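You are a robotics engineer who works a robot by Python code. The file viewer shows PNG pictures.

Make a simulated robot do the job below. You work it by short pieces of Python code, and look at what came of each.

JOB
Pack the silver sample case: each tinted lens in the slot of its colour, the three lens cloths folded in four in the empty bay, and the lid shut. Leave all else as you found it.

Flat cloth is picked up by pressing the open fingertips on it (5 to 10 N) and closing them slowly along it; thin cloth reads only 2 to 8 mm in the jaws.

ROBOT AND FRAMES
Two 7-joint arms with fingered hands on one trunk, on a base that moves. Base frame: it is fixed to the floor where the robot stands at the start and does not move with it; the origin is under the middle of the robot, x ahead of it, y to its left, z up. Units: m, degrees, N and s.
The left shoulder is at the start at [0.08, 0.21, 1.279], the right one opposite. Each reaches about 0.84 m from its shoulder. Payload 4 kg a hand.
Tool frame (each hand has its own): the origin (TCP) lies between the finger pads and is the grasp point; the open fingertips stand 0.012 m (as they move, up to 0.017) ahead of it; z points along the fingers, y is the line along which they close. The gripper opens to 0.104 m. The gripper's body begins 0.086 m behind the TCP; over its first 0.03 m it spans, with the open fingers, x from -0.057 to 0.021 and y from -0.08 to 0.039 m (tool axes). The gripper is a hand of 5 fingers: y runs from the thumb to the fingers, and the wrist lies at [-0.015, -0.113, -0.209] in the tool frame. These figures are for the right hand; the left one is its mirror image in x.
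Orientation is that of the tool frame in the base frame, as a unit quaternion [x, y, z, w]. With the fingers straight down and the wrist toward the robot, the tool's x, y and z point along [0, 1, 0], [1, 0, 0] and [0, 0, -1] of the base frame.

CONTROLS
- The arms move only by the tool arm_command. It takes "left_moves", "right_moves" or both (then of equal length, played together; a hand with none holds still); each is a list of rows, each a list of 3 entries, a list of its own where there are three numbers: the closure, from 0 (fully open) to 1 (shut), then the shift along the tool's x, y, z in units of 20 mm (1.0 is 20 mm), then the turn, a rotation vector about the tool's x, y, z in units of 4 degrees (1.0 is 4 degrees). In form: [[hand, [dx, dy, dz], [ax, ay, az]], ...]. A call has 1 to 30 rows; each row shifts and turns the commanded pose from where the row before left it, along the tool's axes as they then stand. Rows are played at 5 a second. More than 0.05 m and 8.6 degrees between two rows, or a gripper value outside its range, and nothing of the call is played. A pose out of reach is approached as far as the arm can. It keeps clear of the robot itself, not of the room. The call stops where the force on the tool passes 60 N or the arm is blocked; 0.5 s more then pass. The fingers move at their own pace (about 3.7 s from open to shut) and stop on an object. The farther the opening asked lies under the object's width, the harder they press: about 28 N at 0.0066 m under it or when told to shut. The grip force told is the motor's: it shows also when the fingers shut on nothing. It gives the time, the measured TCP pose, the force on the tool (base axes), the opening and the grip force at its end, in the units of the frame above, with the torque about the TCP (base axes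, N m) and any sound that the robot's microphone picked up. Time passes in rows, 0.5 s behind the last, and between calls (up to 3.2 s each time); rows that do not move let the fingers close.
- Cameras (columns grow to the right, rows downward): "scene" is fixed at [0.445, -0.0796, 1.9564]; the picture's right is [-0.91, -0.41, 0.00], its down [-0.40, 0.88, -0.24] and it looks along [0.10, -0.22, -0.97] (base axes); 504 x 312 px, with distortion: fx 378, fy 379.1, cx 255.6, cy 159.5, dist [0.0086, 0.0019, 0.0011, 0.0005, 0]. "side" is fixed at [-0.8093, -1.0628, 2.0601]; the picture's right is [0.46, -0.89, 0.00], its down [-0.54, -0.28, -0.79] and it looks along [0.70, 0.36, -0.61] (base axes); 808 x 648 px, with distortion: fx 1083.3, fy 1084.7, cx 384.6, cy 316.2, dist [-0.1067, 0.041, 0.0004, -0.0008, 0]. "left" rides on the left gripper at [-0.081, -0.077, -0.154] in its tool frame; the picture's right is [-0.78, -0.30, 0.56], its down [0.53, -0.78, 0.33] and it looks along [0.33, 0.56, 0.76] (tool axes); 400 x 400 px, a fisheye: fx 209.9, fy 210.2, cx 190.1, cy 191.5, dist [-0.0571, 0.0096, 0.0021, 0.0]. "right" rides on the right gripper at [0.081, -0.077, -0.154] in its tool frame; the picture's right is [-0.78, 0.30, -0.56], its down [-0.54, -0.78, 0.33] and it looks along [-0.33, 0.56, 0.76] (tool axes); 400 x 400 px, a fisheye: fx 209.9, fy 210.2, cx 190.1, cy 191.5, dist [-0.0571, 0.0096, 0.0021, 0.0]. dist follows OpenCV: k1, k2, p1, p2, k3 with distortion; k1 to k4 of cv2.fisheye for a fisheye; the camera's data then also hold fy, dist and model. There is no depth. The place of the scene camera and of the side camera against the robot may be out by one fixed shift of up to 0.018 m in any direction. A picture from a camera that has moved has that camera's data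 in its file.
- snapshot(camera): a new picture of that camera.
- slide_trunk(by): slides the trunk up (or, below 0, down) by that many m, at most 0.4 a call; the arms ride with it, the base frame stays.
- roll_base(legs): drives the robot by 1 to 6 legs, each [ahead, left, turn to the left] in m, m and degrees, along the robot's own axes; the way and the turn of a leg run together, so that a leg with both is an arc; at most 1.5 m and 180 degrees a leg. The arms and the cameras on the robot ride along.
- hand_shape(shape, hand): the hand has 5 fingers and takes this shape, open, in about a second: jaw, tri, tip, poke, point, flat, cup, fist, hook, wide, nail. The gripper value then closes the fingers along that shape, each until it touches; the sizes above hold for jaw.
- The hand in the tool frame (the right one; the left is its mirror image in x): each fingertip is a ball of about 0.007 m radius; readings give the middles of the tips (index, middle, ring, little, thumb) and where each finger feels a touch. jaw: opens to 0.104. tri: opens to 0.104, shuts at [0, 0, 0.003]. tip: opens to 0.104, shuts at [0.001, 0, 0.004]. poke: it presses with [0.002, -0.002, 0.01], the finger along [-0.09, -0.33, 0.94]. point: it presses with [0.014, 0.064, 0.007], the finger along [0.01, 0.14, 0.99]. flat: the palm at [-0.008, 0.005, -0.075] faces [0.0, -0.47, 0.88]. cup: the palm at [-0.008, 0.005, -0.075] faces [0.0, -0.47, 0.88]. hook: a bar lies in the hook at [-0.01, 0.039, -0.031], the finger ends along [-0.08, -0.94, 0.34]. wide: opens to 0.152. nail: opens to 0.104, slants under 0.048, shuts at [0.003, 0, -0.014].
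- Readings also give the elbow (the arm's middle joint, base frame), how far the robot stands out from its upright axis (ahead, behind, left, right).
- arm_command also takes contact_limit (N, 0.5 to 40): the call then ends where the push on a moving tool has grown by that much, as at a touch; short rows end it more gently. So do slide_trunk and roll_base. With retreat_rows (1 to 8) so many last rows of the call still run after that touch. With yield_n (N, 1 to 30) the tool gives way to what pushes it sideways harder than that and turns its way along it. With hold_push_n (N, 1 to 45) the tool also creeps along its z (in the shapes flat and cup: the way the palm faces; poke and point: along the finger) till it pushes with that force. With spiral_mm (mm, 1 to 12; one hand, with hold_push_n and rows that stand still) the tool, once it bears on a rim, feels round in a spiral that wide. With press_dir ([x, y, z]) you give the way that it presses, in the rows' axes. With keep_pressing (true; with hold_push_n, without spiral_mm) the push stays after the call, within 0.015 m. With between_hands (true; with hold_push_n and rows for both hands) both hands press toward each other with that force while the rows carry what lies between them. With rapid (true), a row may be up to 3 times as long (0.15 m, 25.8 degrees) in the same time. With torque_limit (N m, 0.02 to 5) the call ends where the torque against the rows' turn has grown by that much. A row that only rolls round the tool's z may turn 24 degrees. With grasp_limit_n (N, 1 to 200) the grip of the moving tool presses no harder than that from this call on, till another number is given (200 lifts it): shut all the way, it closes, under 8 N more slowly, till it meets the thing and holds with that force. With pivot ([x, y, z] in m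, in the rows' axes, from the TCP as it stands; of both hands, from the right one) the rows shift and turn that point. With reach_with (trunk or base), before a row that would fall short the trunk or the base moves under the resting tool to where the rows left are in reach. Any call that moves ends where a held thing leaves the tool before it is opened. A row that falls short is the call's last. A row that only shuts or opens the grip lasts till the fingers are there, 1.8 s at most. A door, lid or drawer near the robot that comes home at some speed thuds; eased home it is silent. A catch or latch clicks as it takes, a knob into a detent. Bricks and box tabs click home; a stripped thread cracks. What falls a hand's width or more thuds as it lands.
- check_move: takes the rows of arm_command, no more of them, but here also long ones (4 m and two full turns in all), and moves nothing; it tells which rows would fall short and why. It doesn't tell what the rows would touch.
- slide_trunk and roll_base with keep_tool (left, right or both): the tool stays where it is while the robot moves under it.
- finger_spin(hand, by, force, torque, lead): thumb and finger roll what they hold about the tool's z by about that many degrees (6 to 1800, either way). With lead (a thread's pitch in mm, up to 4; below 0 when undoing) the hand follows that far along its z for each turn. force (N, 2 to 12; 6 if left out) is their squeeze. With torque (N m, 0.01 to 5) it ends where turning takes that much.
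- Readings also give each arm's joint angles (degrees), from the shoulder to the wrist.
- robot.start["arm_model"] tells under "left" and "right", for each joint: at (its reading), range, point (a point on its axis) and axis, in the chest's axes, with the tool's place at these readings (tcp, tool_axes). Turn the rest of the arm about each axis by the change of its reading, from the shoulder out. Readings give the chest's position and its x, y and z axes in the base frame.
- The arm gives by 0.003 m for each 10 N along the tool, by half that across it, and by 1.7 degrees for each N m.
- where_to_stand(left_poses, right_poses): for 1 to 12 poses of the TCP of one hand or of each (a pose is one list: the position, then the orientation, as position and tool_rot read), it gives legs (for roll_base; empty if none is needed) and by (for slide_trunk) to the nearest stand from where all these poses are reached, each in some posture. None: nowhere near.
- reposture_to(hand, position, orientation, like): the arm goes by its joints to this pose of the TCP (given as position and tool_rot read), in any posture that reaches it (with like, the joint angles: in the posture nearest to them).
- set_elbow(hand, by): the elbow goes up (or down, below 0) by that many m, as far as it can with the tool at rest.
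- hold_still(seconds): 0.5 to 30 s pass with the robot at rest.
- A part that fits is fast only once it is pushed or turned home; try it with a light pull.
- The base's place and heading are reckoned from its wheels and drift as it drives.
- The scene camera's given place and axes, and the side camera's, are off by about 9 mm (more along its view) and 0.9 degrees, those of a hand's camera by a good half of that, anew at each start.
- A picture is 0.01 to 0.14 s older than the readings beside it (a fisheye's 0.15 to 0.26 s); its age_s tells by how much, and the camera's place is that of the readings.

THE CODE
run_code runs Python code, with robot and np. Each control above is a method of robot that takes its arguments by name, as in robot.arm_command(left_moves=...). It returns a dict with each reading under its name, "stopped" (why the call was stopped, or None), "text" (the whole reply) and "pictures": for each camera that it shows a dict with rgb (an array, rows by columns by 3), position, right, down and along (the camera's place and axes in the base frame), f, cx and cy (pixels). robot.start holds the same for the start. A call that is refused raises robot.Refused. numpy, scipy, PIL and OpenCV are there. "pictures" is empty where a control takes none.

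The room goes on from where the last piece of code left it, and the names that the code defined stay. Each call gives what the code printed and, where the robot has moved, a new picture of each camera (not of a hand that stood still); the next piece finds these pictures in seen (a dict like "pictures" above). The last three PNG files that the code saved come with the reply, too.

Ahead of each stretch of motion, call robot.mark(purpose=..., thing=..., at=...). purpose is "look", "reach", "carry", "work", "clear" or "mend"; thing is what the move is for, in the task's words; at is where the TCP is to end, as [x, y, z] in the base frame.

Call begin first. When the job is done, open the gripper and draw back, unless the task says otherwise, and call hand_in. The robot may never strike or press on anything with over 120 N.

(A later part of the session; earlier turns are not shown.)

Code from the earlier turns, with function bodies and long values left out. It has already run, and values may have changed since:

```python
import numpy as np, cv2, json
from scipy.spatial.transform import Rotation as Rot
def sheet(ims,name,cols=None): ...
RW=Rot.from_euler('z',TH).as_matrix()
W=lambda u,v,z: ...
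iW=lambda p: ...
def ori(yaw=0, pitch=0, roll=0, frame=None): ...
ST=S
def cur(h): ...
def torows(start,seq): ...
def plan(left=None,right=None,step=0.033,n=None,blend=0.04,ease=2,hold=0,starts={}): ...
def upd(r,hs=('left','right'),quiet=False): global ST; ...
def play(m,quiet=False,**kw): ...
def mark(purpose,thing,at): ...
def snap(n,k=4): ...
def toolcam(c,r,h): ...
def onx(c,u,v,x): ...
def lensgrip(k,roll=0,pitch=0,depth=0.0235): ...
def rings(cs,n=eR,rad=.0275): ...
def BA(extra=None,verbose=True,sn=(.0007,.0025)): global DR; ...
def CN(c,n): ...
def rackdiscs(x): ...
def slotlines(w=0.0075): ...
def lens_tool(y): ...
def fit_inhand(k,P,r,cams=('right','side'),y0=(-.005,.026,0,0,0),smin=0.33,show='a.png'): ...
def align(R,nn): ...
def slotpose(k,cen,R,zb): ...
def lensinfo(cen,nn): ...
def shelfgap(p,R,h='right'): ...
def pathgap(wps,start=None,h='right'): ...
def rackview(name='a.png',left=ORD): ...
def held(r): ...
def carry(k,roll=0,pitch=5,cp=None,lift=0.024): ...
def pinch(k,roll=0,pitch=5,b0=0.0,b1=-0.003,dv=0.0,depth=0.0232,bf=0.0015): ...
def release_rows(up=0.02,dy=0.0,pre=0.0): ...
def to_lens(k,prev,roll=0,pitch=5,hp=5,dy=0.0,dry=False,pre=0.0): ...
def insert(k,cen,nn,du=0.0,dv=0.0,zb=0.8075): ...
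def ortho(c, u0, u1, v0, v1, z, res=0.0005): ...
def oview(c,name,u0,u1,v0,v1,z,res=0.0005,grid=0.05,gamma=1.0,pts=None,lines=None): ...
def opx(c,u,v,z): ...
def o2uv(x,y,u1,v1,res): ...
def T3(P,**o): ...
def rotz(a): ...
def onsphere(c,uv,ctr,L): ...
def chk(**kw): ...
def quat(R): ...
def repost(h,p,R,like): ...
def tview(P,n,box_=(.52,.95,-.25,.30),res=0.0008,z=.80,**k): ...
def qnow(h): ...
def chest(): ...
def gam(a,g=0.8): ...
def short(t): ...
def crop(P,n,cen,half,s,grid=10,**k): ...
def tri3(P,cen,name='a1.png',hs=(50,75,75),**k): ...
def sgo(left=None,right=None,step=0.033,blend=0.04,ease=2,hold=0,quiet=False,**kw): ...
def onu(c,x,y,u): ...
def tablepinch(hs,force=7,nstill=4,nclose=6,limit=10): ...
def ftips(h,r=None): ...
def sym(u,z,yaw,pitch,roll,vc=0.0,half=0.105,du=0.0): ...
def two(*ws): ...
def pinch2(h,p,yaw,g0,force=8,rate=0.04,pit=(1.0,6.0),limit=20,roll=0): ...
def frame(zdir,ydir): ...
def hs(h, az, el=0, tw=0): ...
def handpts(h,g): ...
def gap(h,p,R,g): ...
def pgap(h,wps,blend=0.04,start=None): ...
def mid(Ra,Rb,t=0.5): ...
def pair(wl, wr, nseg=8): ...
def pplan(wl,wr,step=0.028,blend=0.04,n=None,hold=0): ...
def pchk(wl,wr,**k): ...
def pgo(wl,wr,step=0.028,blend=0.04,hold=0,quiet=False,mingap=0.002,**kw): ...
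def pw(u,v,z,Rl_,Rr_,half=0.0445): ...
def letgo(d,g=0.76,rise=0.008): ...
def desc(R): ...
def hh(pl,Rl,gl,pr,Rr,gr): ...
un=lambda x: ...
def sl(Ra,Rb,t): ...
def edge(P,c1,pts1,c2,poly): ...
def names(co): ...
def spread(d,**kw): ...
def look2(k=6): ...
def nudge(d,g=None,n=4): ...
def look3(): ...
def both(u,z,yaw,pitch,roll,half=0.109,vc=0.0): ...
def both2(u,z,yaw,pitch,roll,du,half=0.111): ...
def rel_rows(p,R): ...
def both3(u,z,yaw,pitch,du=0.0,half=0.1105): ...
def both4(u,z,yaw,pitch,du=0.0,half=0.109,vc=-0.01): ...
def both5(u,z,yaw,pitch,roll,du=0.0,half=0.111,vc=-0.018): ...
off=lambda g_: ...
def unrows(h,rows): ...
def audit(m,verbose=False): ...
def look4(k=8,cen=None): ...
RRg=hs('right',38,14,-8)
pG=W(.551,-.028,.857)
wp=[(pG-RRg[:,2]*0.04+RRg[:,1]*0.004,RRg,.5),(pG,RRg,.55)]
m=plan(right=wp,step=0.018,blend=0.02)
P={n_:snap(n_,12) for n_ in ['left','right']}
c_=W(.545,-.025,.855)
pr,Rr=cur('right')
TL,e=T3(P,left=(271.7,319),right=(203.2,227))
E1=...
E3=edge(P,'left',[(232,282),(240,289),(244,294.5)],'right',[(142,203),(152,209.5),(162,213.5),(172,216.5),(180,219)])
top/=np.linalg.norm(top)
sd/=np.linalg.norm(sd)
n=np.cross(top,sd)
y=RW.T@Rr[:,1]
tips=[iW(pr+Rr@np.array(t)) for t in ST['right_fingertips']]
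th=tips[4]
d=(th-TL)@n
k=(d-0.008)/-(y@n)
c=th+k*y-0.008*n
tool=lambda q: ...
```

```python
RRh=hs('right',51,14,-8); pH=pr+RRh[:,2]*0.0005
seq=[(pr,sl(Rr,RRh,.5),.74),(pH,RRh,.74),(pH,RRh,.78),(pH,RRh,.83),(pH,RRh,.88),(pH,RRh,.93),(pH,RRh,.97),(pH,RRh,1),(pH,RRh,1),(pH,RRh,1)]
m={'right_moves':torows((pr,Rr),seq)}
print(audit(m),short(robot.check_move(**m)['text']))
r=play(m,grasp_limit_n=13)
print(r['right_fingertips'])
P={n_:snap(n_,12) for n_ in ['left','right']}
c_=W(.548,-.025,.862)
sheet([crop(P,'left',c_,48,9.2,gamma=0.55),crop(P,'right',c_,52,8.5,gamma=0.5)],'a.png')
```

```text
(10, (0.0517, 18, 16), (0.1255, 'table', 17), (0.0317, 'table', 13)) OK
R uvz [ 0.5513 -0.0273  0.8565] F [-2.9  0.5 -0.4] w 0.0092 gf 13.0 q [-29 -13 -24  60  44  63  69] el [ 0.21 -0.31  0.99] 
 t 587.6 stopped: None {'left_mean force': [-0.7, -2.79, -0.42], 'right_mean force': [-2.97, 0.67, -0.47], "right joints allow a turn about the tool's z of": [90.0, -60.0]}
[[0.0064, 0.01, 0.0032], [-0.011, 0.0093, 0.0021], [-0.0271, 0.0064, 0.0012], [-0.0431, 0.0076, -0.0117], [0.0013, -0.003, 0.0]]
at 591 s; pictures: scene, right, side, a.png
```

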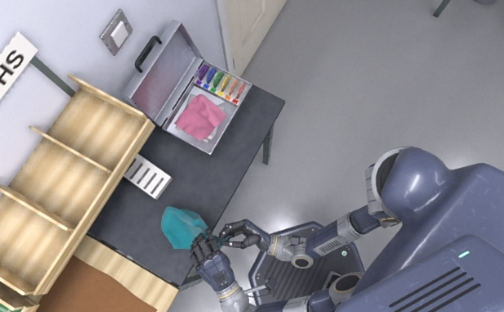

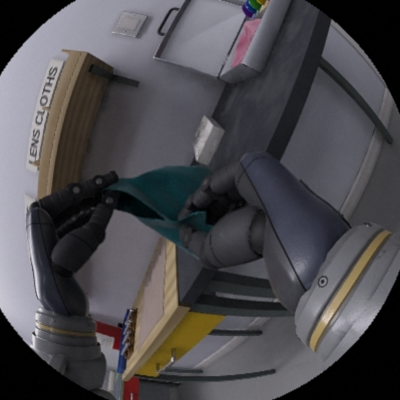

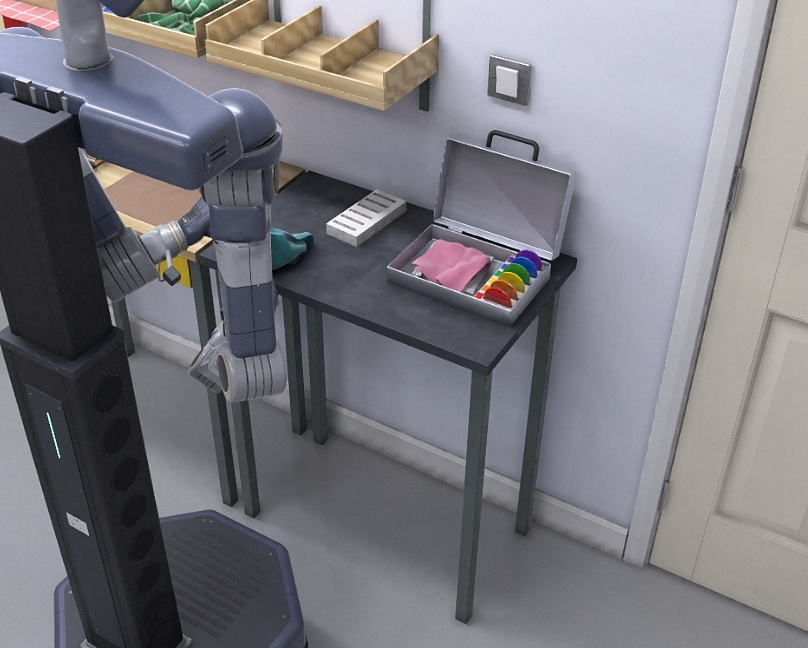

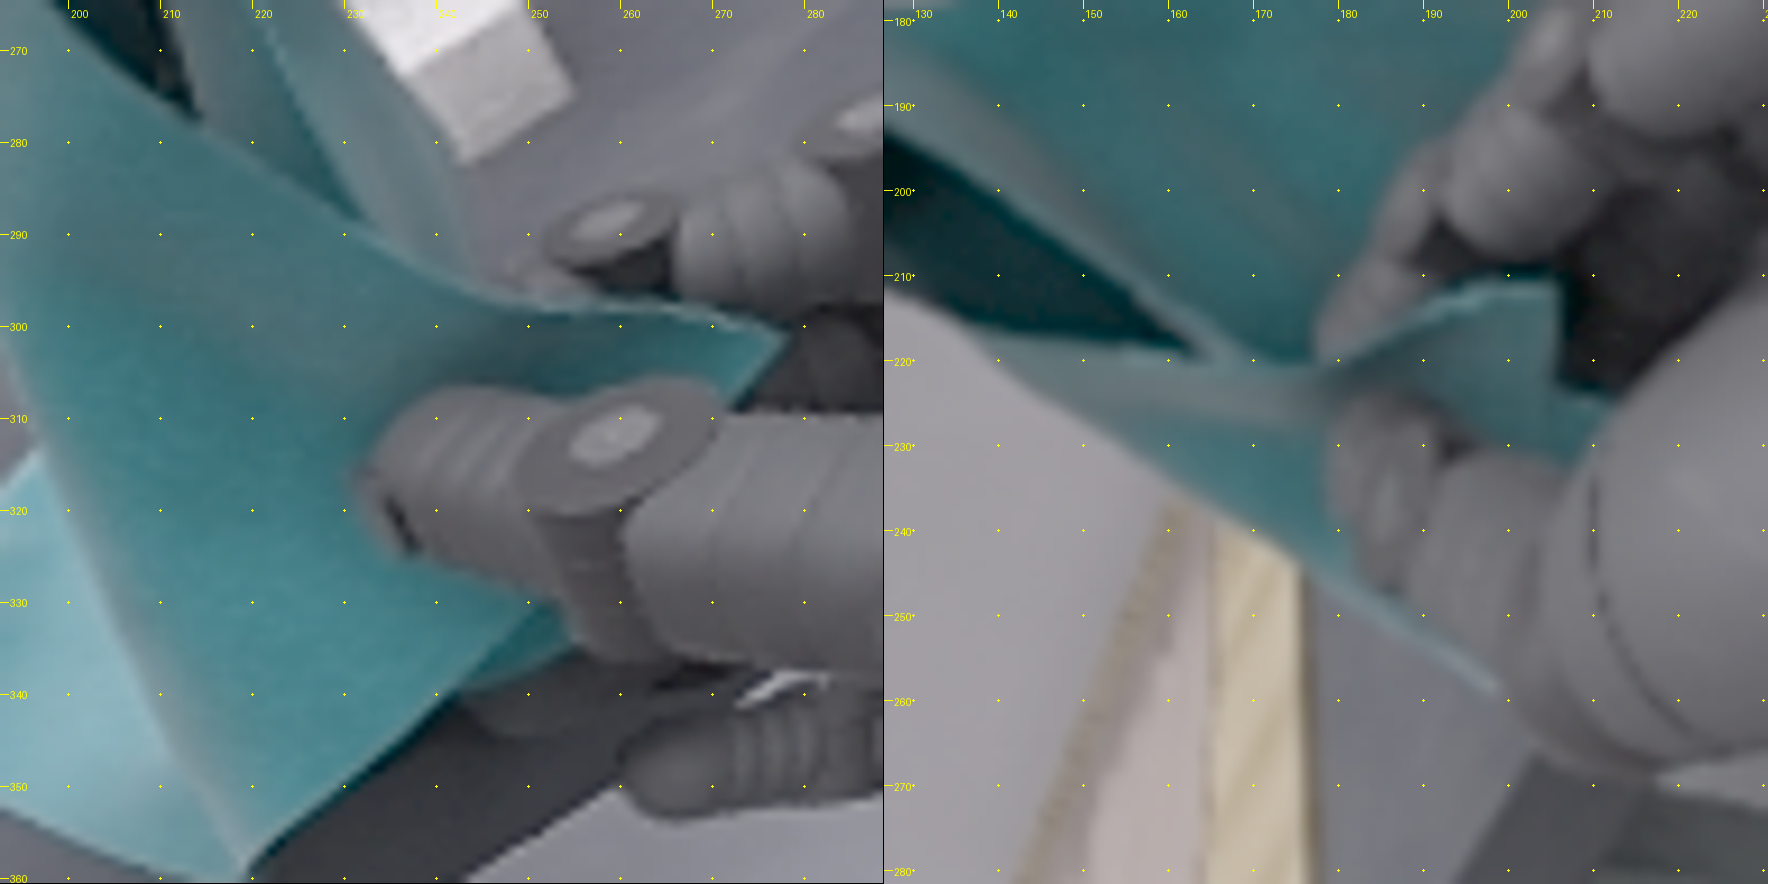

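```python
pl,Rl=cur('left'); pr,Rr=cur('right'); D0=np.linalg.norm(pl-pr); print(D0, np.round(iW(np.array([0.1973,-0.0661,0])),3))
RLh=ori(-36,22,0); RRh2=ori(36,22,0)
d1=np.array([-.27,-.72,-.64]); d1/=np.linalg.norm(d1)
L1=np.array([.605,0.0,.995])
wl=[(W(*L1),sl(Rl,RLh,.55)),(W(.645,.027,1.11),RLh)]
wr=[(W(*(L1+D0*d1)),sl(Rr,RRh2,.5)),(W(.645,.027-D0,1.11),RRh2)]
print(pchk(wl,wr,step=0.026))
m,_=pplan(wl,wr,step=0.026); print(audit(m,True))
```

```text
0.09369450357411578 [ 0.202 -0.05   0.   ]
('left hand would fall short: row 20, 21, 22 (row 20: joint 1 at its end (1 is at the shoulder); short by 0.014 m and 2.0 degrees; another posture of the arm reaches the last pose; with reach_with the robot looks for a place from which the rows are in reach)', (22, np.float64(0.0868), np.float64(0.0937), (0.1071, 'lip', 13), (0.0384, 'table', 13)))
[ 0.591 -0.024  0.943] [ 0.552 -0.029  0.859] 0.093 (0.0538, 17, 0) (0.1275, 'table', 17) (0.0393, 'table', 13)
[ 0.592 -0.022  0.947] [ 0.554 -0.031  0.864] 0.091 (0.0539, 17, 0) (0.1315, 'table', 17) (0.0384, 'table', 13)
[ 0.593 -0.019  0.952] [ 0.557 -0.035  0.872] 0.089 (0.0546, 17, 0) (0.1376, 'table', 17) (0.0394, 'table', 13)
[ 0.595 -0.017  0.958] [ 0.56  -0.039  0.88 ] 0.088 (0.0559, 17, 0) (0.1437, 'table', 17) (0.0434, 'table', 13)
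[ 0.596 -0.015  0.963] [ 0.563 -0.043  0.888] 0.087 (0.0571, 16, 0) (0.1497, 'table', 16) (0.05, 'table', 13)
[ 0.598 -0.012  0.968] [ 0.565 -0.047  0.896] 0.087 (0.0571, 16, 0) (0.1551, 'table', 16) (0.0585, 'table', 13)
[ 0.599 -0.01   0.974] [ 0.568 -0.051  0.904] 0.087 (0.0579, 16, 0) (0.1605, 'table', 16) (0.0666, 'table', 12)
[ 0.601 -0.007  0.979] [ 0.571 -0.055  0.911] 0.088 (0.0593, 16, 0) (0.166, 'table', 16) (0.0754, 'table', 12)
[ 0.602 -0.005  0.984] [ 0.574 -0.059  0.919] 0.089 (0.0613, 16, 0) (0.1714, 'table', 16) (0.0851, 'table', 12)
[ 0.604 -0.002  0.99 ] [ 0.577 -0.063  0.928] 0.091 (0.0635, 16, 0) (0.1773, 'table', 16) (0.0961, 'table', 12)
[0.606 0.    0.997] [ 0.581 -0.066  0.939] 0.092 (0.0638, 0, 0) (0.1779, 'lip', 14) (0.1103, 'table', 12)
[0.609 0.003 1.007] [ 0.586 -0.067  0.953] 0.091 (0.0623, 0, 0) (0.1698, 'shelf', 14) (0.1281, 'table', 12)
[0.613 0.005 1.018] [ 0.593 -0.067  0.97 ] 0.089 (0.0598, 0, 0) (0.1611, 'shelf', 14) (0.149, 'table', 12)
[0.617 0.008 1.029] [ 0.599 -0.067  0.988] 0.088 (0.0576, 0, 0) (0.1529, 'lip', 14) (0.1695, 'table', 8)
[0.621 0.011 1.041] [ 0.606 -0.067  1.005] 0.087 (0.0561, 0, 0) (0.1447, 'shelf', 13) (0.1706, 'lip', 15)
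[0.625 0.013 1.052] [ 0.612 -0.067  1.023] 0.087 (0.0552, 0, 0) (0.1367, 'shelf', 13) (0.1548, 'shelf', 14)
[0.629 0.016 1.064] [ 0.619 -0.067  1.04 ] 0.087 (0.0549, 0, 0) (0.1294, 'shelf', 13) (0.1405, 'lip', 14)
[0.633 0.019 1.075] [ 0.625 -0.067  1.058] 0.088 (0.0554, 0, 0) (0.1229, 'shelf', 13) (0.1294, 'shelf', 14)
[0.637 0.022 1.087] [ 0.632 -0.067  1.075] 0.089 (0.0565, 0, 0) (0.1173, 'shelf', 13) (0.1218, 'lip', 14)
[0.641 0.024 1.098] [ 0.638 -0.067  1.093] 0.091 (0.0581, 1, 1) (0.1122, 'lip', 13) (0.1141, 'lip', 13)
[0.644 0.026 1.106] [ 0.643 -0.067  1.104] 0.093 (0.0568, 1, 1) (0.1088, 'lip', 13) (0.1094, 'lip', 13)
[0.645 0.027 1.11 ] [ 0.645 -0.067  1.11 ] 0.094 (0.0563, 1, 1) (0.1071, 'lip', 13) (0.1071, 'lip', 13)
(22, (0.0538, 17, 0), (0.1071, 'lip', 13), (0.0384, 'table', 13))
at 591 s; pictures: scene, side
```

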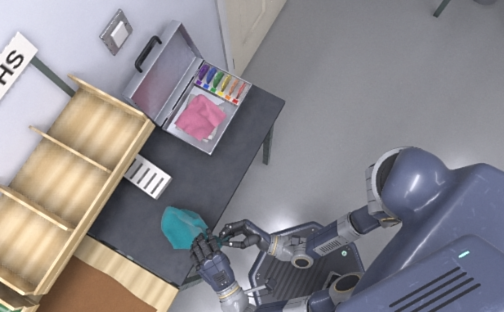

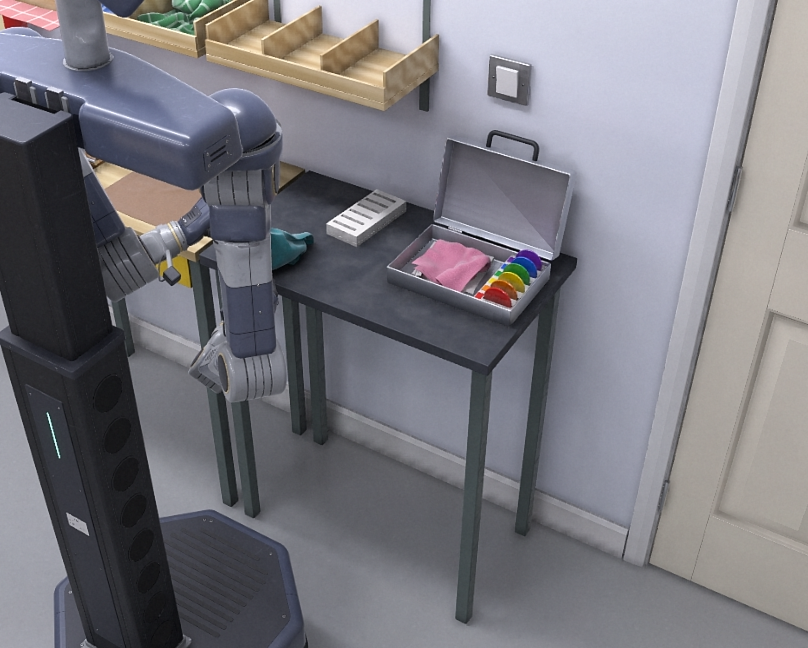

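```python
mark('carry','teal lens cloth',cur('left')[0])
r=robot.set_elbow(hand='left',by=-0.11); upd(r,('left',))
print(pchk(wl,wr,step=0.026))
```

```text
L uvz [ 0.5902 -0.0242  0.9418] F [-1.  -3.6 -1.8] w 0.0 gf 12.2 q [  74  -46  -27   94   87  -83 -128] el [ 0.21 -0.06  1.08] 
 t 591.2 stopped: None {'left hand out of reach, approached as far as the arm can': 'row 1'}
('left hand would fall short: row 20, 21, 22 (row 20: joint 1 at its end (1 is at the shoulder); short by 0.012 m and 2.0 degrees; another posture of the arm reaches the last pose; with reach_with the robot looks for a place from which the rows are in reach)', (22, np.float64(0.0868), np.float64(0.0937), (0.1071, 'lip', 13), (0.0386, 'table', 13)))
at 591 s; pictures: scene, side
```

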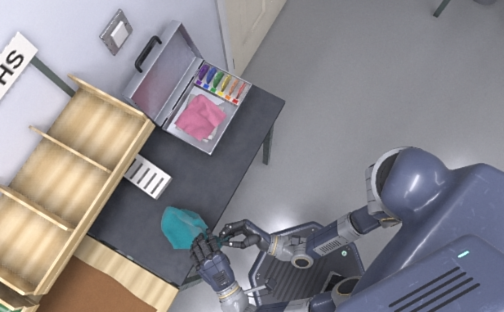

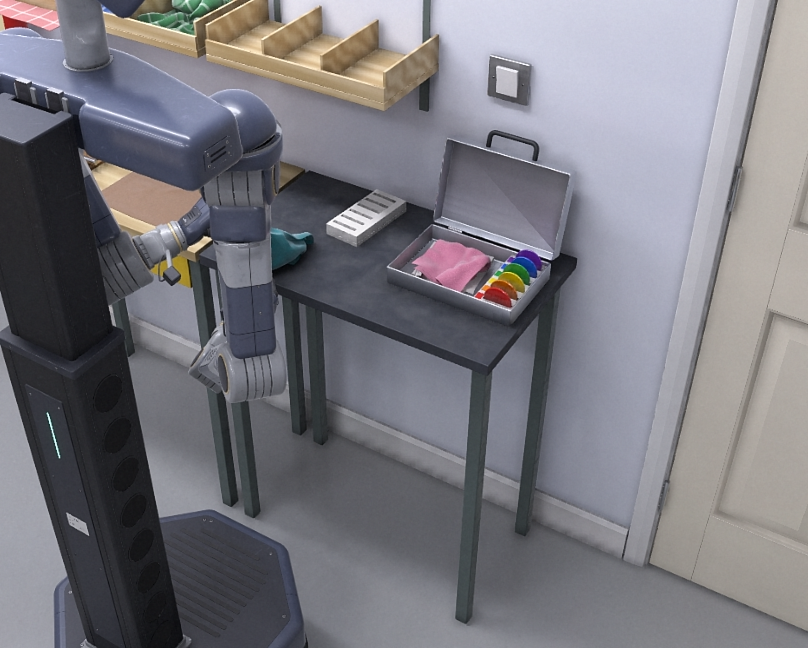

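```python
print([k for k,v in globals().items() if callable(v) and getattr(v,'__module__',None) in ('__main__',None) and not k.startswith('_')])
AM=robot.start['arm_model']
def fk_(h,q):
    M=AM[h]; Rt=np.eye(3); t=np.zeros(3); pts=[]
    for i in range(7):
        a=np.array(M['axis'][i]); p=np.array(M['point'][i]); pts.append(Rt@p+t)
        Ri=Rot.from_rotvec(a/np.linalg.norm(a)*np.radians(q[i]-M['at'][i])).as_matrix()
        t=Rt@(p-Ri@p)+t; Rt=Rt@Ri
    return Rt@np.array(M['tcp'])+t,Rt@np.array(M['tool_axes']).T,np.array(pts)
cp=np.array(ST['chest position']); cA=np.array(ST['chest axes']).T
p_,R_,pts=fk_('left',ST['left_joint angles']); print(cp+cA@p_,ST['left_position'],cp+cA@pts[3],ST['left_elbow'])
from scipy.optimize import least_squares
def selfmotion(h,p,R,q0,j=1,vals=None):
    pc=cA.T@(p-cp); Rc=cA.T@R; q=np.array(q0,float); out=[]
    for v in vals:
        def f(x):
            qq=np.insert(x,j,v); a,B,_=fk_(h,qq); return np.r_[(a-pc)*5,Rot.from_matrix(B@Rc.T).as_rotvec()]
        s=least_squares(f,np.delete(q,j)); q=np.insert(s.x,j,v); out.append((q.copy(),s.cost,cp+cA@fk_(h,q)[2][3]))
    return out
for q,c,e in selfmotion('left',*cur('left'),ST['left_joint angles'],1,np.arange(-46,40,8)): print(np.round(q),round(c,6),np.round(e,3))
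```

```text
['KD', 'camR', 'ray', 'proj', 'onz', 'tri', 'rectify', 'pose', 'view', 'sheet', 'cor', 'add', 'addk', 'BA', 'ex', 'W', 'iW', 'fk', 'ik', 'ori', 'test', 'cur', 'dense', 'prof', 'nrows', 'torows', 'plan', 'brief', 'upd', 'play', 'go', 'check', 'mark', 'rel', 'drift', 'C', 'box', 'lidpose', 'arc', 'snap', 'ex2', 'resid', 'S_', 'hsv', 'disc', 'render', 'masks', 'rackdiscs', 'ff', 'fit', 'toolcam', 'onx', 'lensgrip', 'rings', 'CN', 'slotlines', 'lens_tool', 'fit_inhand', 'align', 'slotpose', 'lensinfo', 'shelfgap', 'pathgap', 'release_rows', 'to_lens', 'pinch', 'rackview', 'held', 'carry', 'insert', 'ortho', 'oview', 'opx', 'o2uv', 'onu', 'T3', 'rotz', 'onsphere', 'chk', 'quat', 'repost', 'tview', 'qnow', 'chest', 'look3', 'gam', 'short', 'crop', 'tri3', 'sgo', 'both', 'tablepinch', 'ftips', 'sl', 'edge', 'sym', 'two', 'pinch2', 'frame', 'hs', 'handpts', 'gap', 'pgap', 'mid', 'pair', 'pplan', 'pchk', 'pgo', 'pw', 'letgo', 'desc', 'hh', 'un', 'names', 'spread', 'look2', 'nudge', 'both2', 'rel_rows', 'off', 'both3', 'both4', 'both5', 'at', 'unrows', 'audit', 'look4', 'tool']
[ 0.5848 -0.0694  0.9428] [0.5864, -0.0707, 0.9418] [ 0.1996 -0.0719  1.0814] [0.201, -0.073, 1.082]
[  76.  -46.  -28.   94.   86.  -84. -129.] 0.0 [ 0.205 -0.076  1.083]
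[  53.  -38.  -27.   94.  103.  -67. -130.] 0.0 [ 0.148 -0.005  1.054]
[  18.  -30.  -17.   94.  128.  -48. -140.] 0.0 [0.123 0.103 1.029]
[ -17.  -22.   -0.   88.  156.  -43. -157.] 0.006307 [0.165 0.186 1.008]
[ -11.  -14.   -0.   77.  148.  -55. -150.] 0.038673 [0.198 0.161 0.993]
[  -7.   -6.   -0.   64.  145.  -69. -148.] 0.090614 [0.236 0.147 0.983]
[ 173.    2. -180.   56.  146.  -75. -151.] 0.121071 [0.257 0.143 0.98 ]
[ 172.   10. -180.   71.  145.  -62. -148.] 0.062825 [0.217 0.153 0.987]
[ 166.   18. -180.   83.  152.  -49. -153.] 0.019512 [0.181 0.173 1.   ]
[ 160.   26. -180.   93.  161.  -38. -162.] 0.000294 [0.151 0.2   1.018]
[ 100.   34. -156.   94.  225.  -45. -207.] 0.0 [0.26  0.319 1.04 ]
at 591 s; pictures: none, as the robot has not moved
```

```python
def sim_rows(h,m):
    # rough least-change IK along rows, to see joint trends
    q=np.array(ST[h+'_joint angles'],float)
    for p,R,g in unrows(h,m[h+'_moves']):
        pc=cA.T@(p-cp); Rc=cA.T@R; q0=q.copy()
        def f(x):
            a,B,_=fk_(h,x); return np.r_[(a-pc)*5,Rot.from_matrix(B@Rc.T).as_rotvec(),(x-q0)*1e-4]
        q=least_squares(f,q).x
    return np.round(q),np.round(cp+cA@fk_(h,q)[2][3],3)
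for uf,zf,pt,vl in ((.70,1.10,25,.02),(.70,1.10,35,.02),(.72,1.09,30,.0),(.68,1.09,30,-.02),(.70,1.09,25,-.03),(.66,1.09,20,-.03)):
    RLh=ori(-36,pt,0); RRh2=ori(36,pt,0)
    L1=np.array([.63,vl*.5-.012,.995])
    wl=[(W(*L1),sl(Rl,RLh,.55)),(W(uf,vl,zf),RLh)]
    wr=[(W(*(L1+D0*d1)),sl(Rr,RRh2,.5)),(W(uf,vl-D0,zf),RRh2)]
    t,info=pchk(wl,wr,step=0.026); m,_=pplan(wl,wr,step=0.026)
    print(uf,zf,pt,vl,t[:110],audit(m),sim_rows('left',m))
```

```text
0.7 1.1 25 0.02 left hand would fall short: row 18, 19, 20, 21, 22 (row 18: joint 1 at its end (1 is at the shoulder); short b (22, (0.0538, 17, 0), (0.0536, 'lip', 13), (0.0356, 'table', 13)) (array([ 121.,  -53., -106.,  116.,    1.,  -95.,  -62.]), array([ 0.376, -0.083,  1.096]))
0.7 1.1 35 0.02 left hand would fall short: row 19, 20, 21 (row 19: joint 1 at its end (1 is at the shoulder); short by 0.014  (21, (0.0536, 17, 0), (0.0587, 'shelf', 13), (0.0356, 'table', 13)) (array([117., -45., -98., 119.,  18., -89., -63.]), array([ 0.351, -0.065,  1.067]))
0.72 1.09 30 0.0 left hand would fall short: row 18, 19, 20, 21 (row 18: joint 1 at its end (1 is at the shoulder); short by 0. (21, (0.0537, 17, 0), (0.0361, 'shelf', 13), (0.0357, 'table', 13)) (array([117., -54., -99., 113.,   6., -87., -66.]), array([ 0.36 , -0.092,  1.099]))
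0.68 1.09 30 -0.02 every row is in reach (21, (0.0537, 17, 0), (0.0761, 'shelf', 13), (0.0357, 'table', 13)) (array([105., -56., -93., 121.,   3., -85., -68.]), array([ 0.314, -0.109,  1.11 ]))
0.7 1.09 25 -0.03 left hand would fall short: row 22 (row 22: joint 1, 2 at its end (1 is at the shoulder); short by 0.005 m and (22, (0.0538, 17, 0), (0.0536, 'lip', 13), (0.0356, 'table', 13)) (array([109., -62., -97., 114.,  -8., -85., -68.]), array([ 0.333, -0.124,  1.138]))
0.66 1.09 20 -0.03 right hand would fall short: row 21 (row 21: the arm would meet the other arm; short by 0.011 m and 4.0 degree (22, (0.0538, 17, 0), (0.0911, 'lip', 13), (0.0357, 'table', 13)) (array([103., -65., -97., 121., -16., -88., -67.]), array([ 0.309, -0.132,  1.148]))
at 592 s; pictures: scene, side
```

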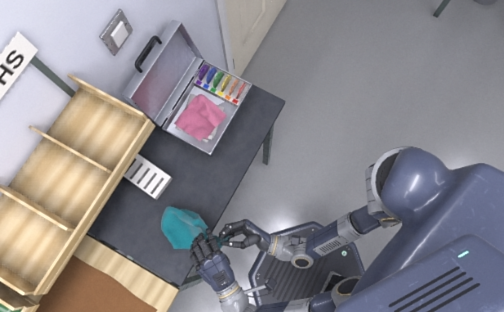

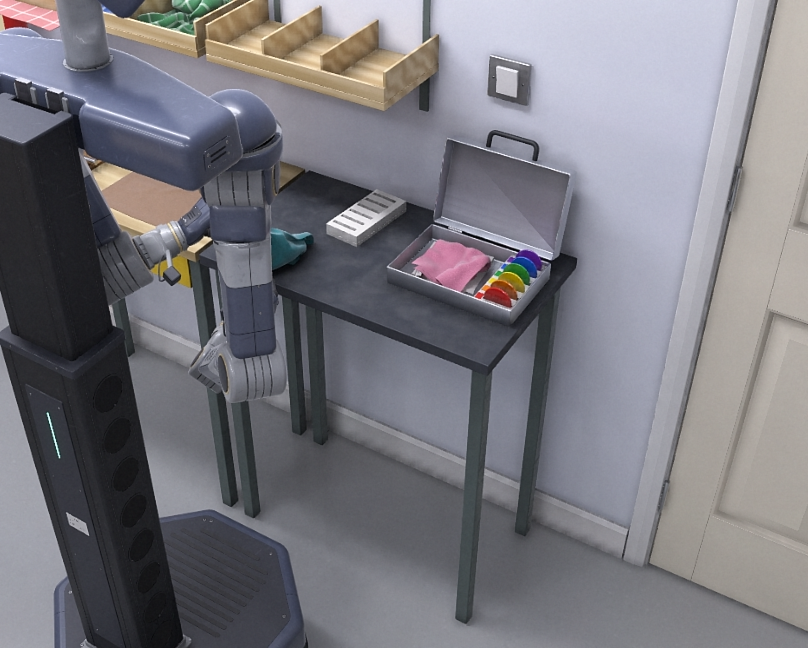

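```python
LIM=np.array(AM['left']['range'])
def swivel(h,p,R,q0,n=26,ds=7,sgn=None):
    pc=cA.T@(p-cp); Rc=cA.T@R
    def res(x):
        a,B,_=fk_(h,x); return np.r_[(a-pc)*5,Rot.from_matrix(B@Rc.T).as_rotvec()]
    q=np.array(q0,float); q=least_squares(lambda x:np.r_[res(x),(x-q0)*1e-5],q).x; out=[]; prev=None
    for i in range(n):
        out.append((q.copy(),cp+cA@fk_(h,q)[2][3]))
        J=np.array([(res(q+np.eye(7)[k]*1e-3)-res(q))/1e-3 for k in range(7)]).T; v=np.linalg.svd(J)[2][-1]
        if prev is None:
            if (fk_(h,q+v)[2][3][1]-fk_(h,q)[2][3][1])*sgn<0: v=-v
        elif v@prev<0: v=-v
        prev=v; q1=q+v*ds; q=least_squares(lambda x:np.r_[res(x),(x-q1)*1e-5],q1).x
    return out
for uf,zf,pt,vl in ((.68,1.00,35,.0),(.68,1.09,30,-.02),(.70,0.98,45,.0)):
    RLh=ori(-36,pt,0)
    m=plan(left=[(W(uf,vl,zf),RLh,1)]); q,e=sim_rows('left',m); print('---',uf,zf,pt)
    for q_,e_ in swivel('left',W(uf,vl,zf),RLh,q,n=16,ds=12,sgn=1): print(np.round(q_),np.round(e_,3),'LIM' if ((q_<LIM[:,0])|(q_>LIM[:,1])).any() else '')
```

```text
--- 0.68 1.0 35
[ 97. -41. -73. 113.  30. -74. -78.] [ 0.277 -0.065  1.057] 
[ 93. -34. -75. 113.  33. -70. -71.] [ 0.265 -0.033  1.033] 
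[ 90. -26. -77. 113.  35. -66. -64.] [0.256 0.002 1.012] 
[ 85. -19. -78. 113.  37. -61. -57.] [0.252 0.04  0.997] 
[ 80. -12. -77. 113.  39. -57. -51.] [0.251 0.076 0.987] 
[ 73.  -8. -73. 113.  39. -54. -46.] [0.252 0.102 0.982] 
[ 64.  -5. -66. 113.  40. -52. -44.] [0.253 0.117 0.981] 
[ 55.  -4. -59. 113.  40. -51. -42.] [0.254 0.125 0.98 ] 
[ 47.  -3. -50. 113.  40. -51. -41.] [0.255 0.13  0.98 ] 
[ 38.  -3. -42. 113.  40. -50. -41.] [0.255 0.133 0.98 ] 
[ 29.  -2. -34. 113.  40. -50. -40.] [0.256 0.135 0.98 ] 
[ 21.  -2. -26. 113.  40. -50. -40.] [0.256 0.137 0.98 ] 
[ 12.  -2. -17. 113.  40. -50. -40.] [0.256 0.139 0.98 ] 
[  3.  -2.  -9. 113.  40. -50. -39.] [0.257 0.141 0.98 ] 
[ -5.  -2.  -0. 113.  40. -49. -39.] [0.257 0.142 0.98 ] 
[-14.  -2.   8. 113.  40. -49. -39.] [0.257 0.144 0.98 ] 
--- 0.68 1.09 30
[105. -59. -91. 121.   2. -85. -71.] [ 0.315 -0.118  1.124] 
[106. -52. -95. 121.   5. -85. -63.] [ 0.313 -0.096  1.091] 
[ 107.  -44. -100.  121.    9.  -84.  -56.] [ 0.313 -0.069  1.062] LIM
[ 109.  -38. -106.  121.   12.  -83.  -49.] [ 0.314 -0.04   1.038] LIM
[ 113.  -32. -113.  121.   15.  -81.  -43.] [ 0.318 -0.012  1.02 ] LIM
[ 118.  -27. -120.  121.   17.  -80.  -38.] [0.321 0.015 1.007] LIM
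[ 124.  -23. -128.  121.   19.  -79.  -33.] [0.326 0.038 0.998] LIM
[ 131.  -20. -137.  121.   20.  -77.  -30.] [0.329 0.057 0.993] LIM
[ 138.  -18. -145.  121.   21.  -76.  -27.] [0.333 0.073 0.989] LIM
[ 146.  -17. -154.  121.   22.  -75.  -24.] [0.336 0.087 0.987] LIM
[ 154.  -16. -163.  121.   23.  -74.  -22.] [0.339 0.099 0.985] LIM
[ 161.  -16. -172.  121.   24.  -74.  -20.] [0.342 0.111 0.985] LIM
[ 169.  -15. -180.  121.   24.  -73.  -18.] [0.345 0.122 0.985] LIM
[ 177.  -16. -189.  121.   25.  -72.  -16.] [0.348 0.133 0.985] LIM
[ 185.  -16. -198.  121.   25.  -71.  -14.] [0.352 0.144 0.986] LIM
[ 193.  -17. -207.  121.   26.  -70.  -11.] [0.355 0.156 0.987] LIM
--- 0.7 0.98 45
[ 95. -35. -68. 103.  50. -67. -88.] [ 0.271 -0.04   1.037] 
[ 90. -28. -69. 103.  54. -62. -83.] [ 0.257 -0.008  1.017] 
[ 84. -21. -69. 103.  57. -56. -78.] [0.247 0.026 1.002] 
[ 77. -16. -67. 103.  59. -51. -74.] [0.242 0.058 0.992] 
[ 69. -12. -63. 103.  61. -47. -71.] [0.241 0.083 0.987] 
[ 60.  -9. -56. 103.  62. -44. -69.] [0.24  0.1   0.984] 
[ 51.  -7. -49. 103.  62. -42. -68.] [0.241 0.111 0.983] 
[ 42.  -6. -41. 103.  63. -41. -67.] [0.241 0.119 0.982] 
[ 33.  -5. -34. 103.  63. -40. -66.] [0.242 0.125 0.982] 
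[ 24.  -5. -25. 103.  63. -39. -65.] [0.242 0.131 0.982] 
[ 15.  -5. -17. 103.  63. -38. -65.] [0.242 0.135 0.981] 
[  7.  -5.  -9. 103.  63. -38. -64.] [0.243 0.139 0.981] 
[ -2.  -5.  -1. 103.  64. -37. -63.] [0.243 0.143 0.981] 
[-11.  -5.   7. 103.  64. -36. -63.] [0.244 0.147 0.981] 
[-20.  -5.  15. 103.  64. -36. -62.] [0.245 0.15  0.981] 
[-28.  -5.  23. 103.  64. -35. -62.] [0.245 0.155 0.982]
at 592 s; pictures: none, as the robot has not moved
```

```python
for uf,zf,pt,vl in ((.68,1.03,32,.0),(.68,1.04,32,.0),(.67,1.045,32,.01),(.66,1.05,32,.01),(.66,1.06,35,.02)):
    RLh=ori(-36,pt,0)
    m=plan(left=[(W(uf,vl,zf),RLh,1)]); q,e=sim_rows('left',m); print('---',uf,zf,pt)
    for q_,e_ in swivel('left',W(uf,vl,zf),RLh,q,n=12,ds=12,sgn=1)[3::2]: print(np.round(q_),np.round(e_,3),'LIM' if ((q_<LIM[:,0])|(q_>LIM[:,1])).any() else '')
```

```text
--- 0.68 1.03 32
[ 99. -23. -92. 117.  28. -71. -52.] [0.277 0.017 1.003] 
[ 105.  -12. -105.  117.   31.  -65.  -41.] [0.278 0.08  0.984] 
[ 119.   -7. -122.  117.   32.  -62.  -35.] [0.281 0.109 0.98 ] LIM
[ 135.   -5. -140.  117.   33.  -61.  -33.] [0.283 0.122 0.979] LIM
[ 152.   -4. -157.  117.   33.  -60.  -32.] [0.284 0.13  0.978] LIM
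--- 0.68 1.04 32
[102. -25. -95. 118.  27. -73. -51.] [0.283 0.012 1.006] 
[ 109.  -13. -108.  118.   30.  -67.  -40.] [0.284 0.071 0.986] LIM
[ 123.   -8. -126.  118.   31.  -64.  -35.] [0.287 0.102 0.98 ] LIM
[ 139.   -6. -143.  118.   32.  -63.  -32.] [0.289 0.117 0.979] LIM
[ 155.   -5. -161.  118.   32.  -62.  -30.] [0.291 0.127 0.978] LIM
--- 0.67 1.045 32
[101. -22. -93. 120.  29. -74. -50.] [0.28  0.023 1.001] 
[ 108.  -11. -107.  120.   32.  -68.  -39.] [0.28  0.083 0.983] LIM
[ 123.   -6. -124.  120.   33.  -66.  -34.] [0.282 0.11  0.98 ] LIM
[ 139.   -5. -141.  120.   33.  -64.  -32.] [0.284 0.122 0.979] LIM
[ 155.   -4. -159.  120.   34.  -64.  -31.] [0.285 0.13  0.978] LIM
--- 0.66 1.05 32
[ 98. -22. -91. 123.  29. -75. -48.] [0.274 0.025 1.   ] 
[ 103.   -9. -103.  123.   32.  -69.  -37.] [0.274 0.09  0.982] 
[ 118.   -5. -120.  123.   33.  -66.  -33.] [0.277 0.116 0.979] LIM
[ 134.   -3. -137.  123.   33.  -65.  -31.] [0.278 0.126 0.979] LIM
[ 151.   -3. -155.  123.   33.  -64.  -30.] [0.279 0.132 0.978] LIM
--- 0.66 1.06 35
[ 98. -18. -90. 123.  35. -73. -48.] [0.273 0.045 0.993] 
[ 104.   -6. -101.  123.   37.  -66.  -37.] [0.272 0.107 0.98 ] 
[ 119.   -3. -118.  123.   38.  -64.  -34.] [0.273 0.126 0.979] LIM
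[ 136.   -2. -136.  123.   38.  -63.  -34.] [0.273 0.132 0.979] LIM
[ 152.   -1. -153.  123.   38.  -63.  -33.] [0.273 0.135 0.979] LIM
at 592 s; pictures: none, as the robot has not moved
```

```python
uf,zf,pt,vl=.66,1.035,33,.01
RLh=ori(-36,pt,0); RRh2=ori(36,pt,0)
pl,Rl=cur('left'); pr,Rr=cur('right')
L1=np.array([.618,-.005,.982])
wl=[(W(*L1),sl(Rl,RLh,.55)),(W(uf,vl,zf),RLh)]
wr=[(W(*(L1+(D0+.002)*d1)),sl(Rr,RRh2,.5)),(W(uf,vl-D0,zf),RRh2)]
t,info=pchk(wl,wr,step=0.027); m,_=pplan(wl,wr,step=0.027)
print(t[:200],info,audit(m)); q,e=sim_rows('left',m)
for q_,e_ in swivel('left',W(uf,vl,zf),RLh,q,n=12,ds=12,sgn=1): print(np.round(q_),np.round(e_,3),'LIM' if ((q_<LIM[:,0])|(q_>LIM[:,1])).any() else '')
print(sim_rows('right',m))
```

```text
every row is in reach (20, np.float64(0.0877), np.float64(0.0937), (0.1058, 'lip', 14), (0.0359, 'table', 13)) (20, (0.0538, 17, 0), (0.1058, 'lip', 14), (0.0359, 'table', 13))
[ 97. -39. -77. 121.  26. -80. -68.] [ 0.276 -0.056  1.049] 
[ 94. -31. -80. 121.  28. -76. -61.] [ 0.267 -0.022  1.025] 
[ 92. -24. -82. 121.  31. -73. -54.] [0.261 0.015 1.005] 
[ 89. -16. -83. 121.  33. -68. -47.] [0.258 0.055 0.991] 
[ 85.  -8. -84. 121.  35. -64. -40.] [0.259 0.095 0.983] 
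[ 79.  -4. -80. 121.  35. -62. -36.] [0.261 0.12  0.98 ] 
[ 70.  -2. -73. 121.  36. -60. -34.] [0.262 0.13  0.979] 
[ 62.  -1. -65. 121.  36. -60. -34.] [0.263 0.134 0.979] 
[ 53.  -1. -56. 121.  36. -60. -33.] [0.263 0.136 0.979] 
[ 44.  -1. -48. 121.  36. -60. -33.] [0.263 0.137 0.979] 
[ 36.  -1. -40. 121.  36. -60. -33.] [0.263 0.138 0.979] 
[ 27.  -1. -31. 121.  36. -59. -33.] [0.264 0.139 0.979] 
(array([-116.,  -51.,   74.,  121.,   10.,  -36.,   42.]), array([ 0.324, -0.508,  1.094]))
at 592 s; pictures: scene, side
```

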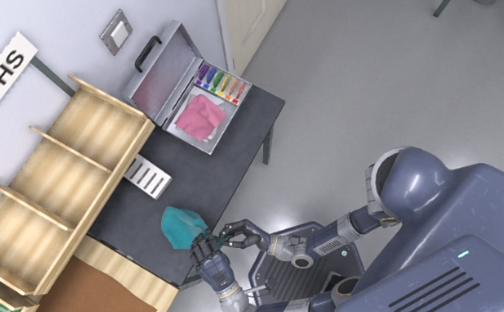

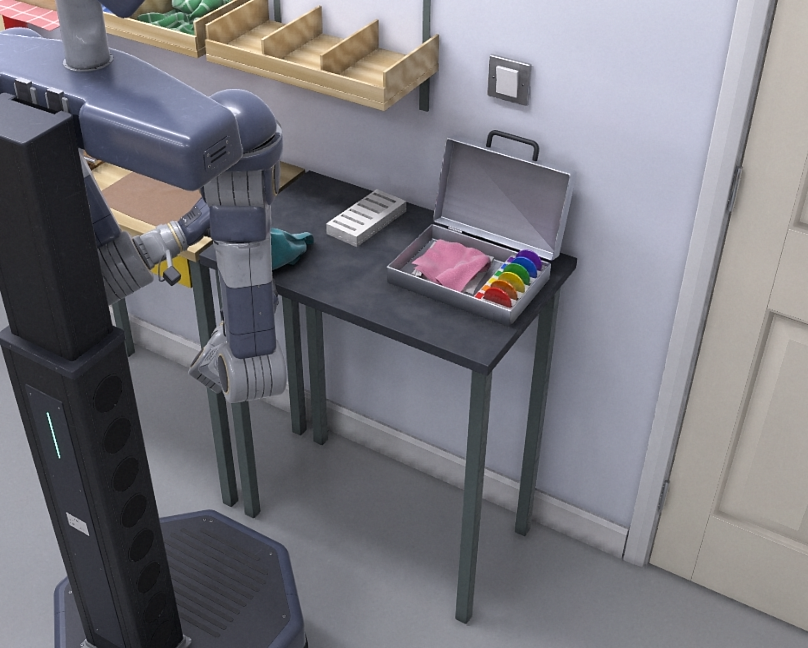

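```python
mark('carry','teal lens cloth, halved',wr[-1][0])
r=pgo(wl,wr,step=0.027)
def look5(k=8,dz=-0.11,half=100):
    P={n_:snap(n_,k) for n_ in ['left','right','scene','side']}
    c_=(cur('left')[0]+cur('right')[0])/2+np.array([0,0,dz])
    sheet([crop(P,'left',c_,half,460/half,gamma=0.65,grid=20),crop(P,'right',c_,half,460/half,gamma=0.65,grid=20)],'a.png')
    return P
P=look5()
```

```text
L uvz [0.6603 0.0053 1.0362] F [ -0.9 -12.   -0.4] w 0.0 gf 11.8 q [ 94 -34 -78 122  28 -77 -64] el [ 0.27 -0.01  1.03] 
R uvz [ 0.6583 -0.0809  1.0346] F [-4.1  9.5  1.1] w 0.0031 gf 12.5 q [-107  -26   80  121   24  -44    5] el [ 0.3  -0.4   1.01] 
 t 596.0 stopped: None {"left joints allow a turn about the tool's z of": [10.0, -60.0], "right joints allow a turn about the tool's z of": [80.0, 0.0]}
at 597 s; pictures: scene, right, left, side, a.png
```

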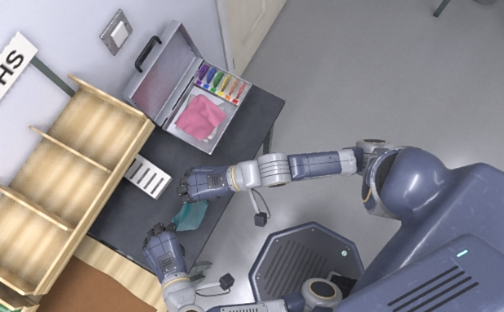

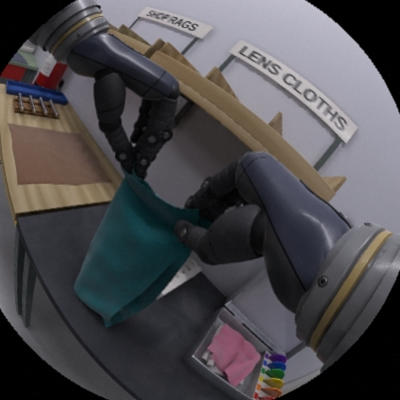

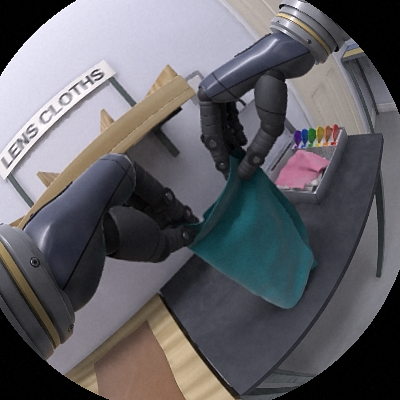

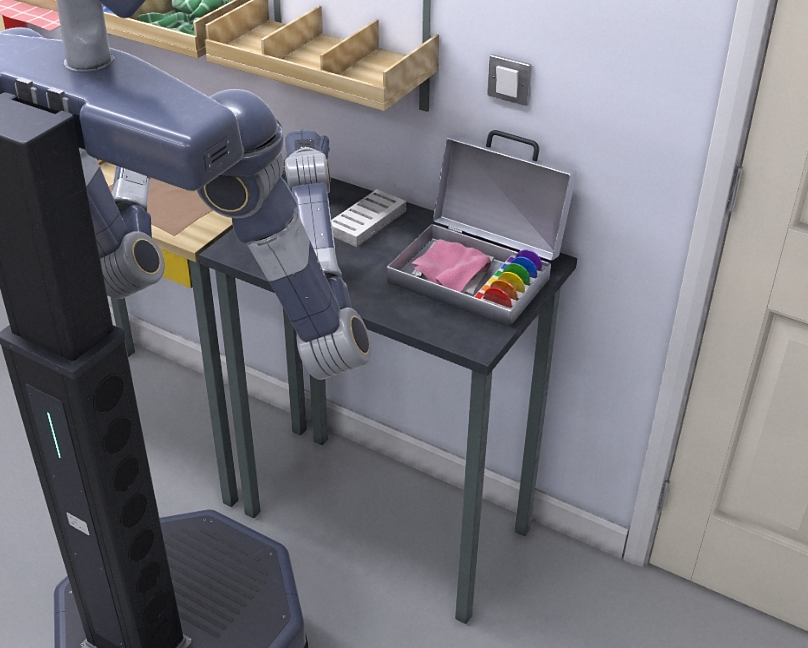

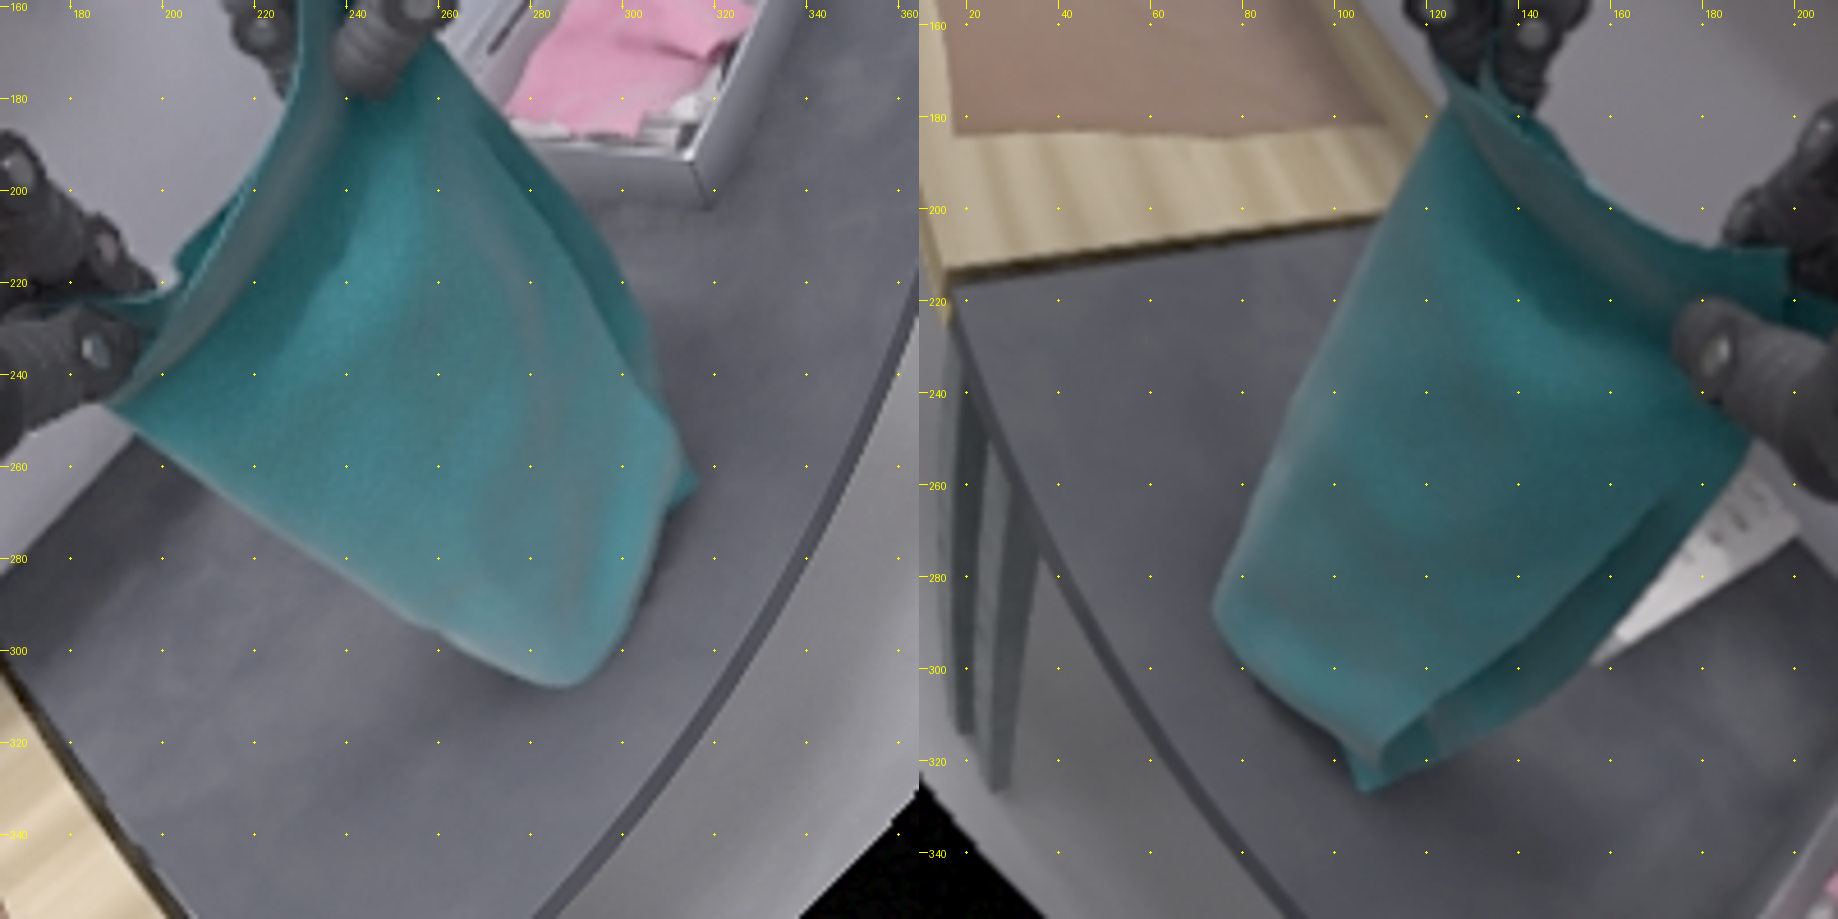

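```python
pl,Rl=cur('left'); pr,Rr=cur('right'); e_=(pr-pl)/np.linalg.norm(pr-pl)
m={'left_moves':torows((pl,Rl),[(pl+e_*.0025,Rl,1),(pl+e_*.005,Rl,1)]),'right_moves':torows((pr,Rr),[(pr-e_*.0025,Rr,1),(pr-e_*.005,Rr,1)])}
r=play(m)
print(np.linalg.norm(cur('left')[0]-cur('right')[0]))
for q_,e_ in swivel('right',*cur('right'),ST['right_joint angles'],n=12,ds=10,sgn=1): print(np.round(q_),np.round(e_,3))
print(AM['right']['range'])
```

```text
L uvz [0.6607 0.0043 1.0363] F [-1.2 -5.7 -1.9] w 0.0 gf 11.9 q [ 93 -34 -78 122  28 -77 -64] el [ 0.27 -0.01  1.03] 
R uvz [ 0.6592 -0.0787  1.0351] F [-3.4  3.1  1.3] w 0.002 gf 13.1 q [-106  -22   82  121   24  -46    0] el [ 0.29 -0.38  1.  ] 
 t 597.4 stopped: None {"left joints allow a turn about the tool's z of": [10.0, -60.0], "right joints allow a turn about the tool's z of": [80.0, 0.0]}
0.08300487937464882
[-107.  -22.   83.  121.   25.  -45.   -0.] [ 0.261 -0.399  1.003]
[-105.  -17.   84.  121.   27.  -48.   -8.] [ 0.252 -0.371  0.992]
[-103.  -11.   86.  121.   28.  -50.  -15.] [ 0.244 -0.341  0.985]
[-100.   -5.   86.  121.   29.  -53.  -21.] [ 0.238 -0.311  0.981]
[-95.  -2.  82. 121.  29. -55. -24.] [ 0.235 -0.295  0.98 ]
[-88.  -1.  76. 121.  29. -55. -25.] [ 0.235 -0.29   0.979]
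[-80.  -1.  69. 121.  29. -55. -26.] [ 0.234 -0.288  0.979]
[-73.  -1.  62. 121.  29. -55. -26.] [ 0.234 -0.287  0.979]
[-66.  -0.  55. 121.  29. -55. -26.] [ 0.234 -0.286  0.979]
[-59.  -0.  48. 121.  29. -55. -26.] [ 0.234 -0.286  0.979]
[-52.  -0.  41. 121.  29. -55. -26.] [ 0.234 -0.285  0.979]
[-45.  -0.  34. 121.  29. -55. -26.] [ 0.234 -0.285  0.979]
[[-107.0, 107.0], [-66.0, 124.0], [-147.0, 147.0], [2.0, 147.0], [-164.0, 164.0], [-115.0, 115.0], [-172.0, 172.0]]
at 598 s; pictures: scene, side
```

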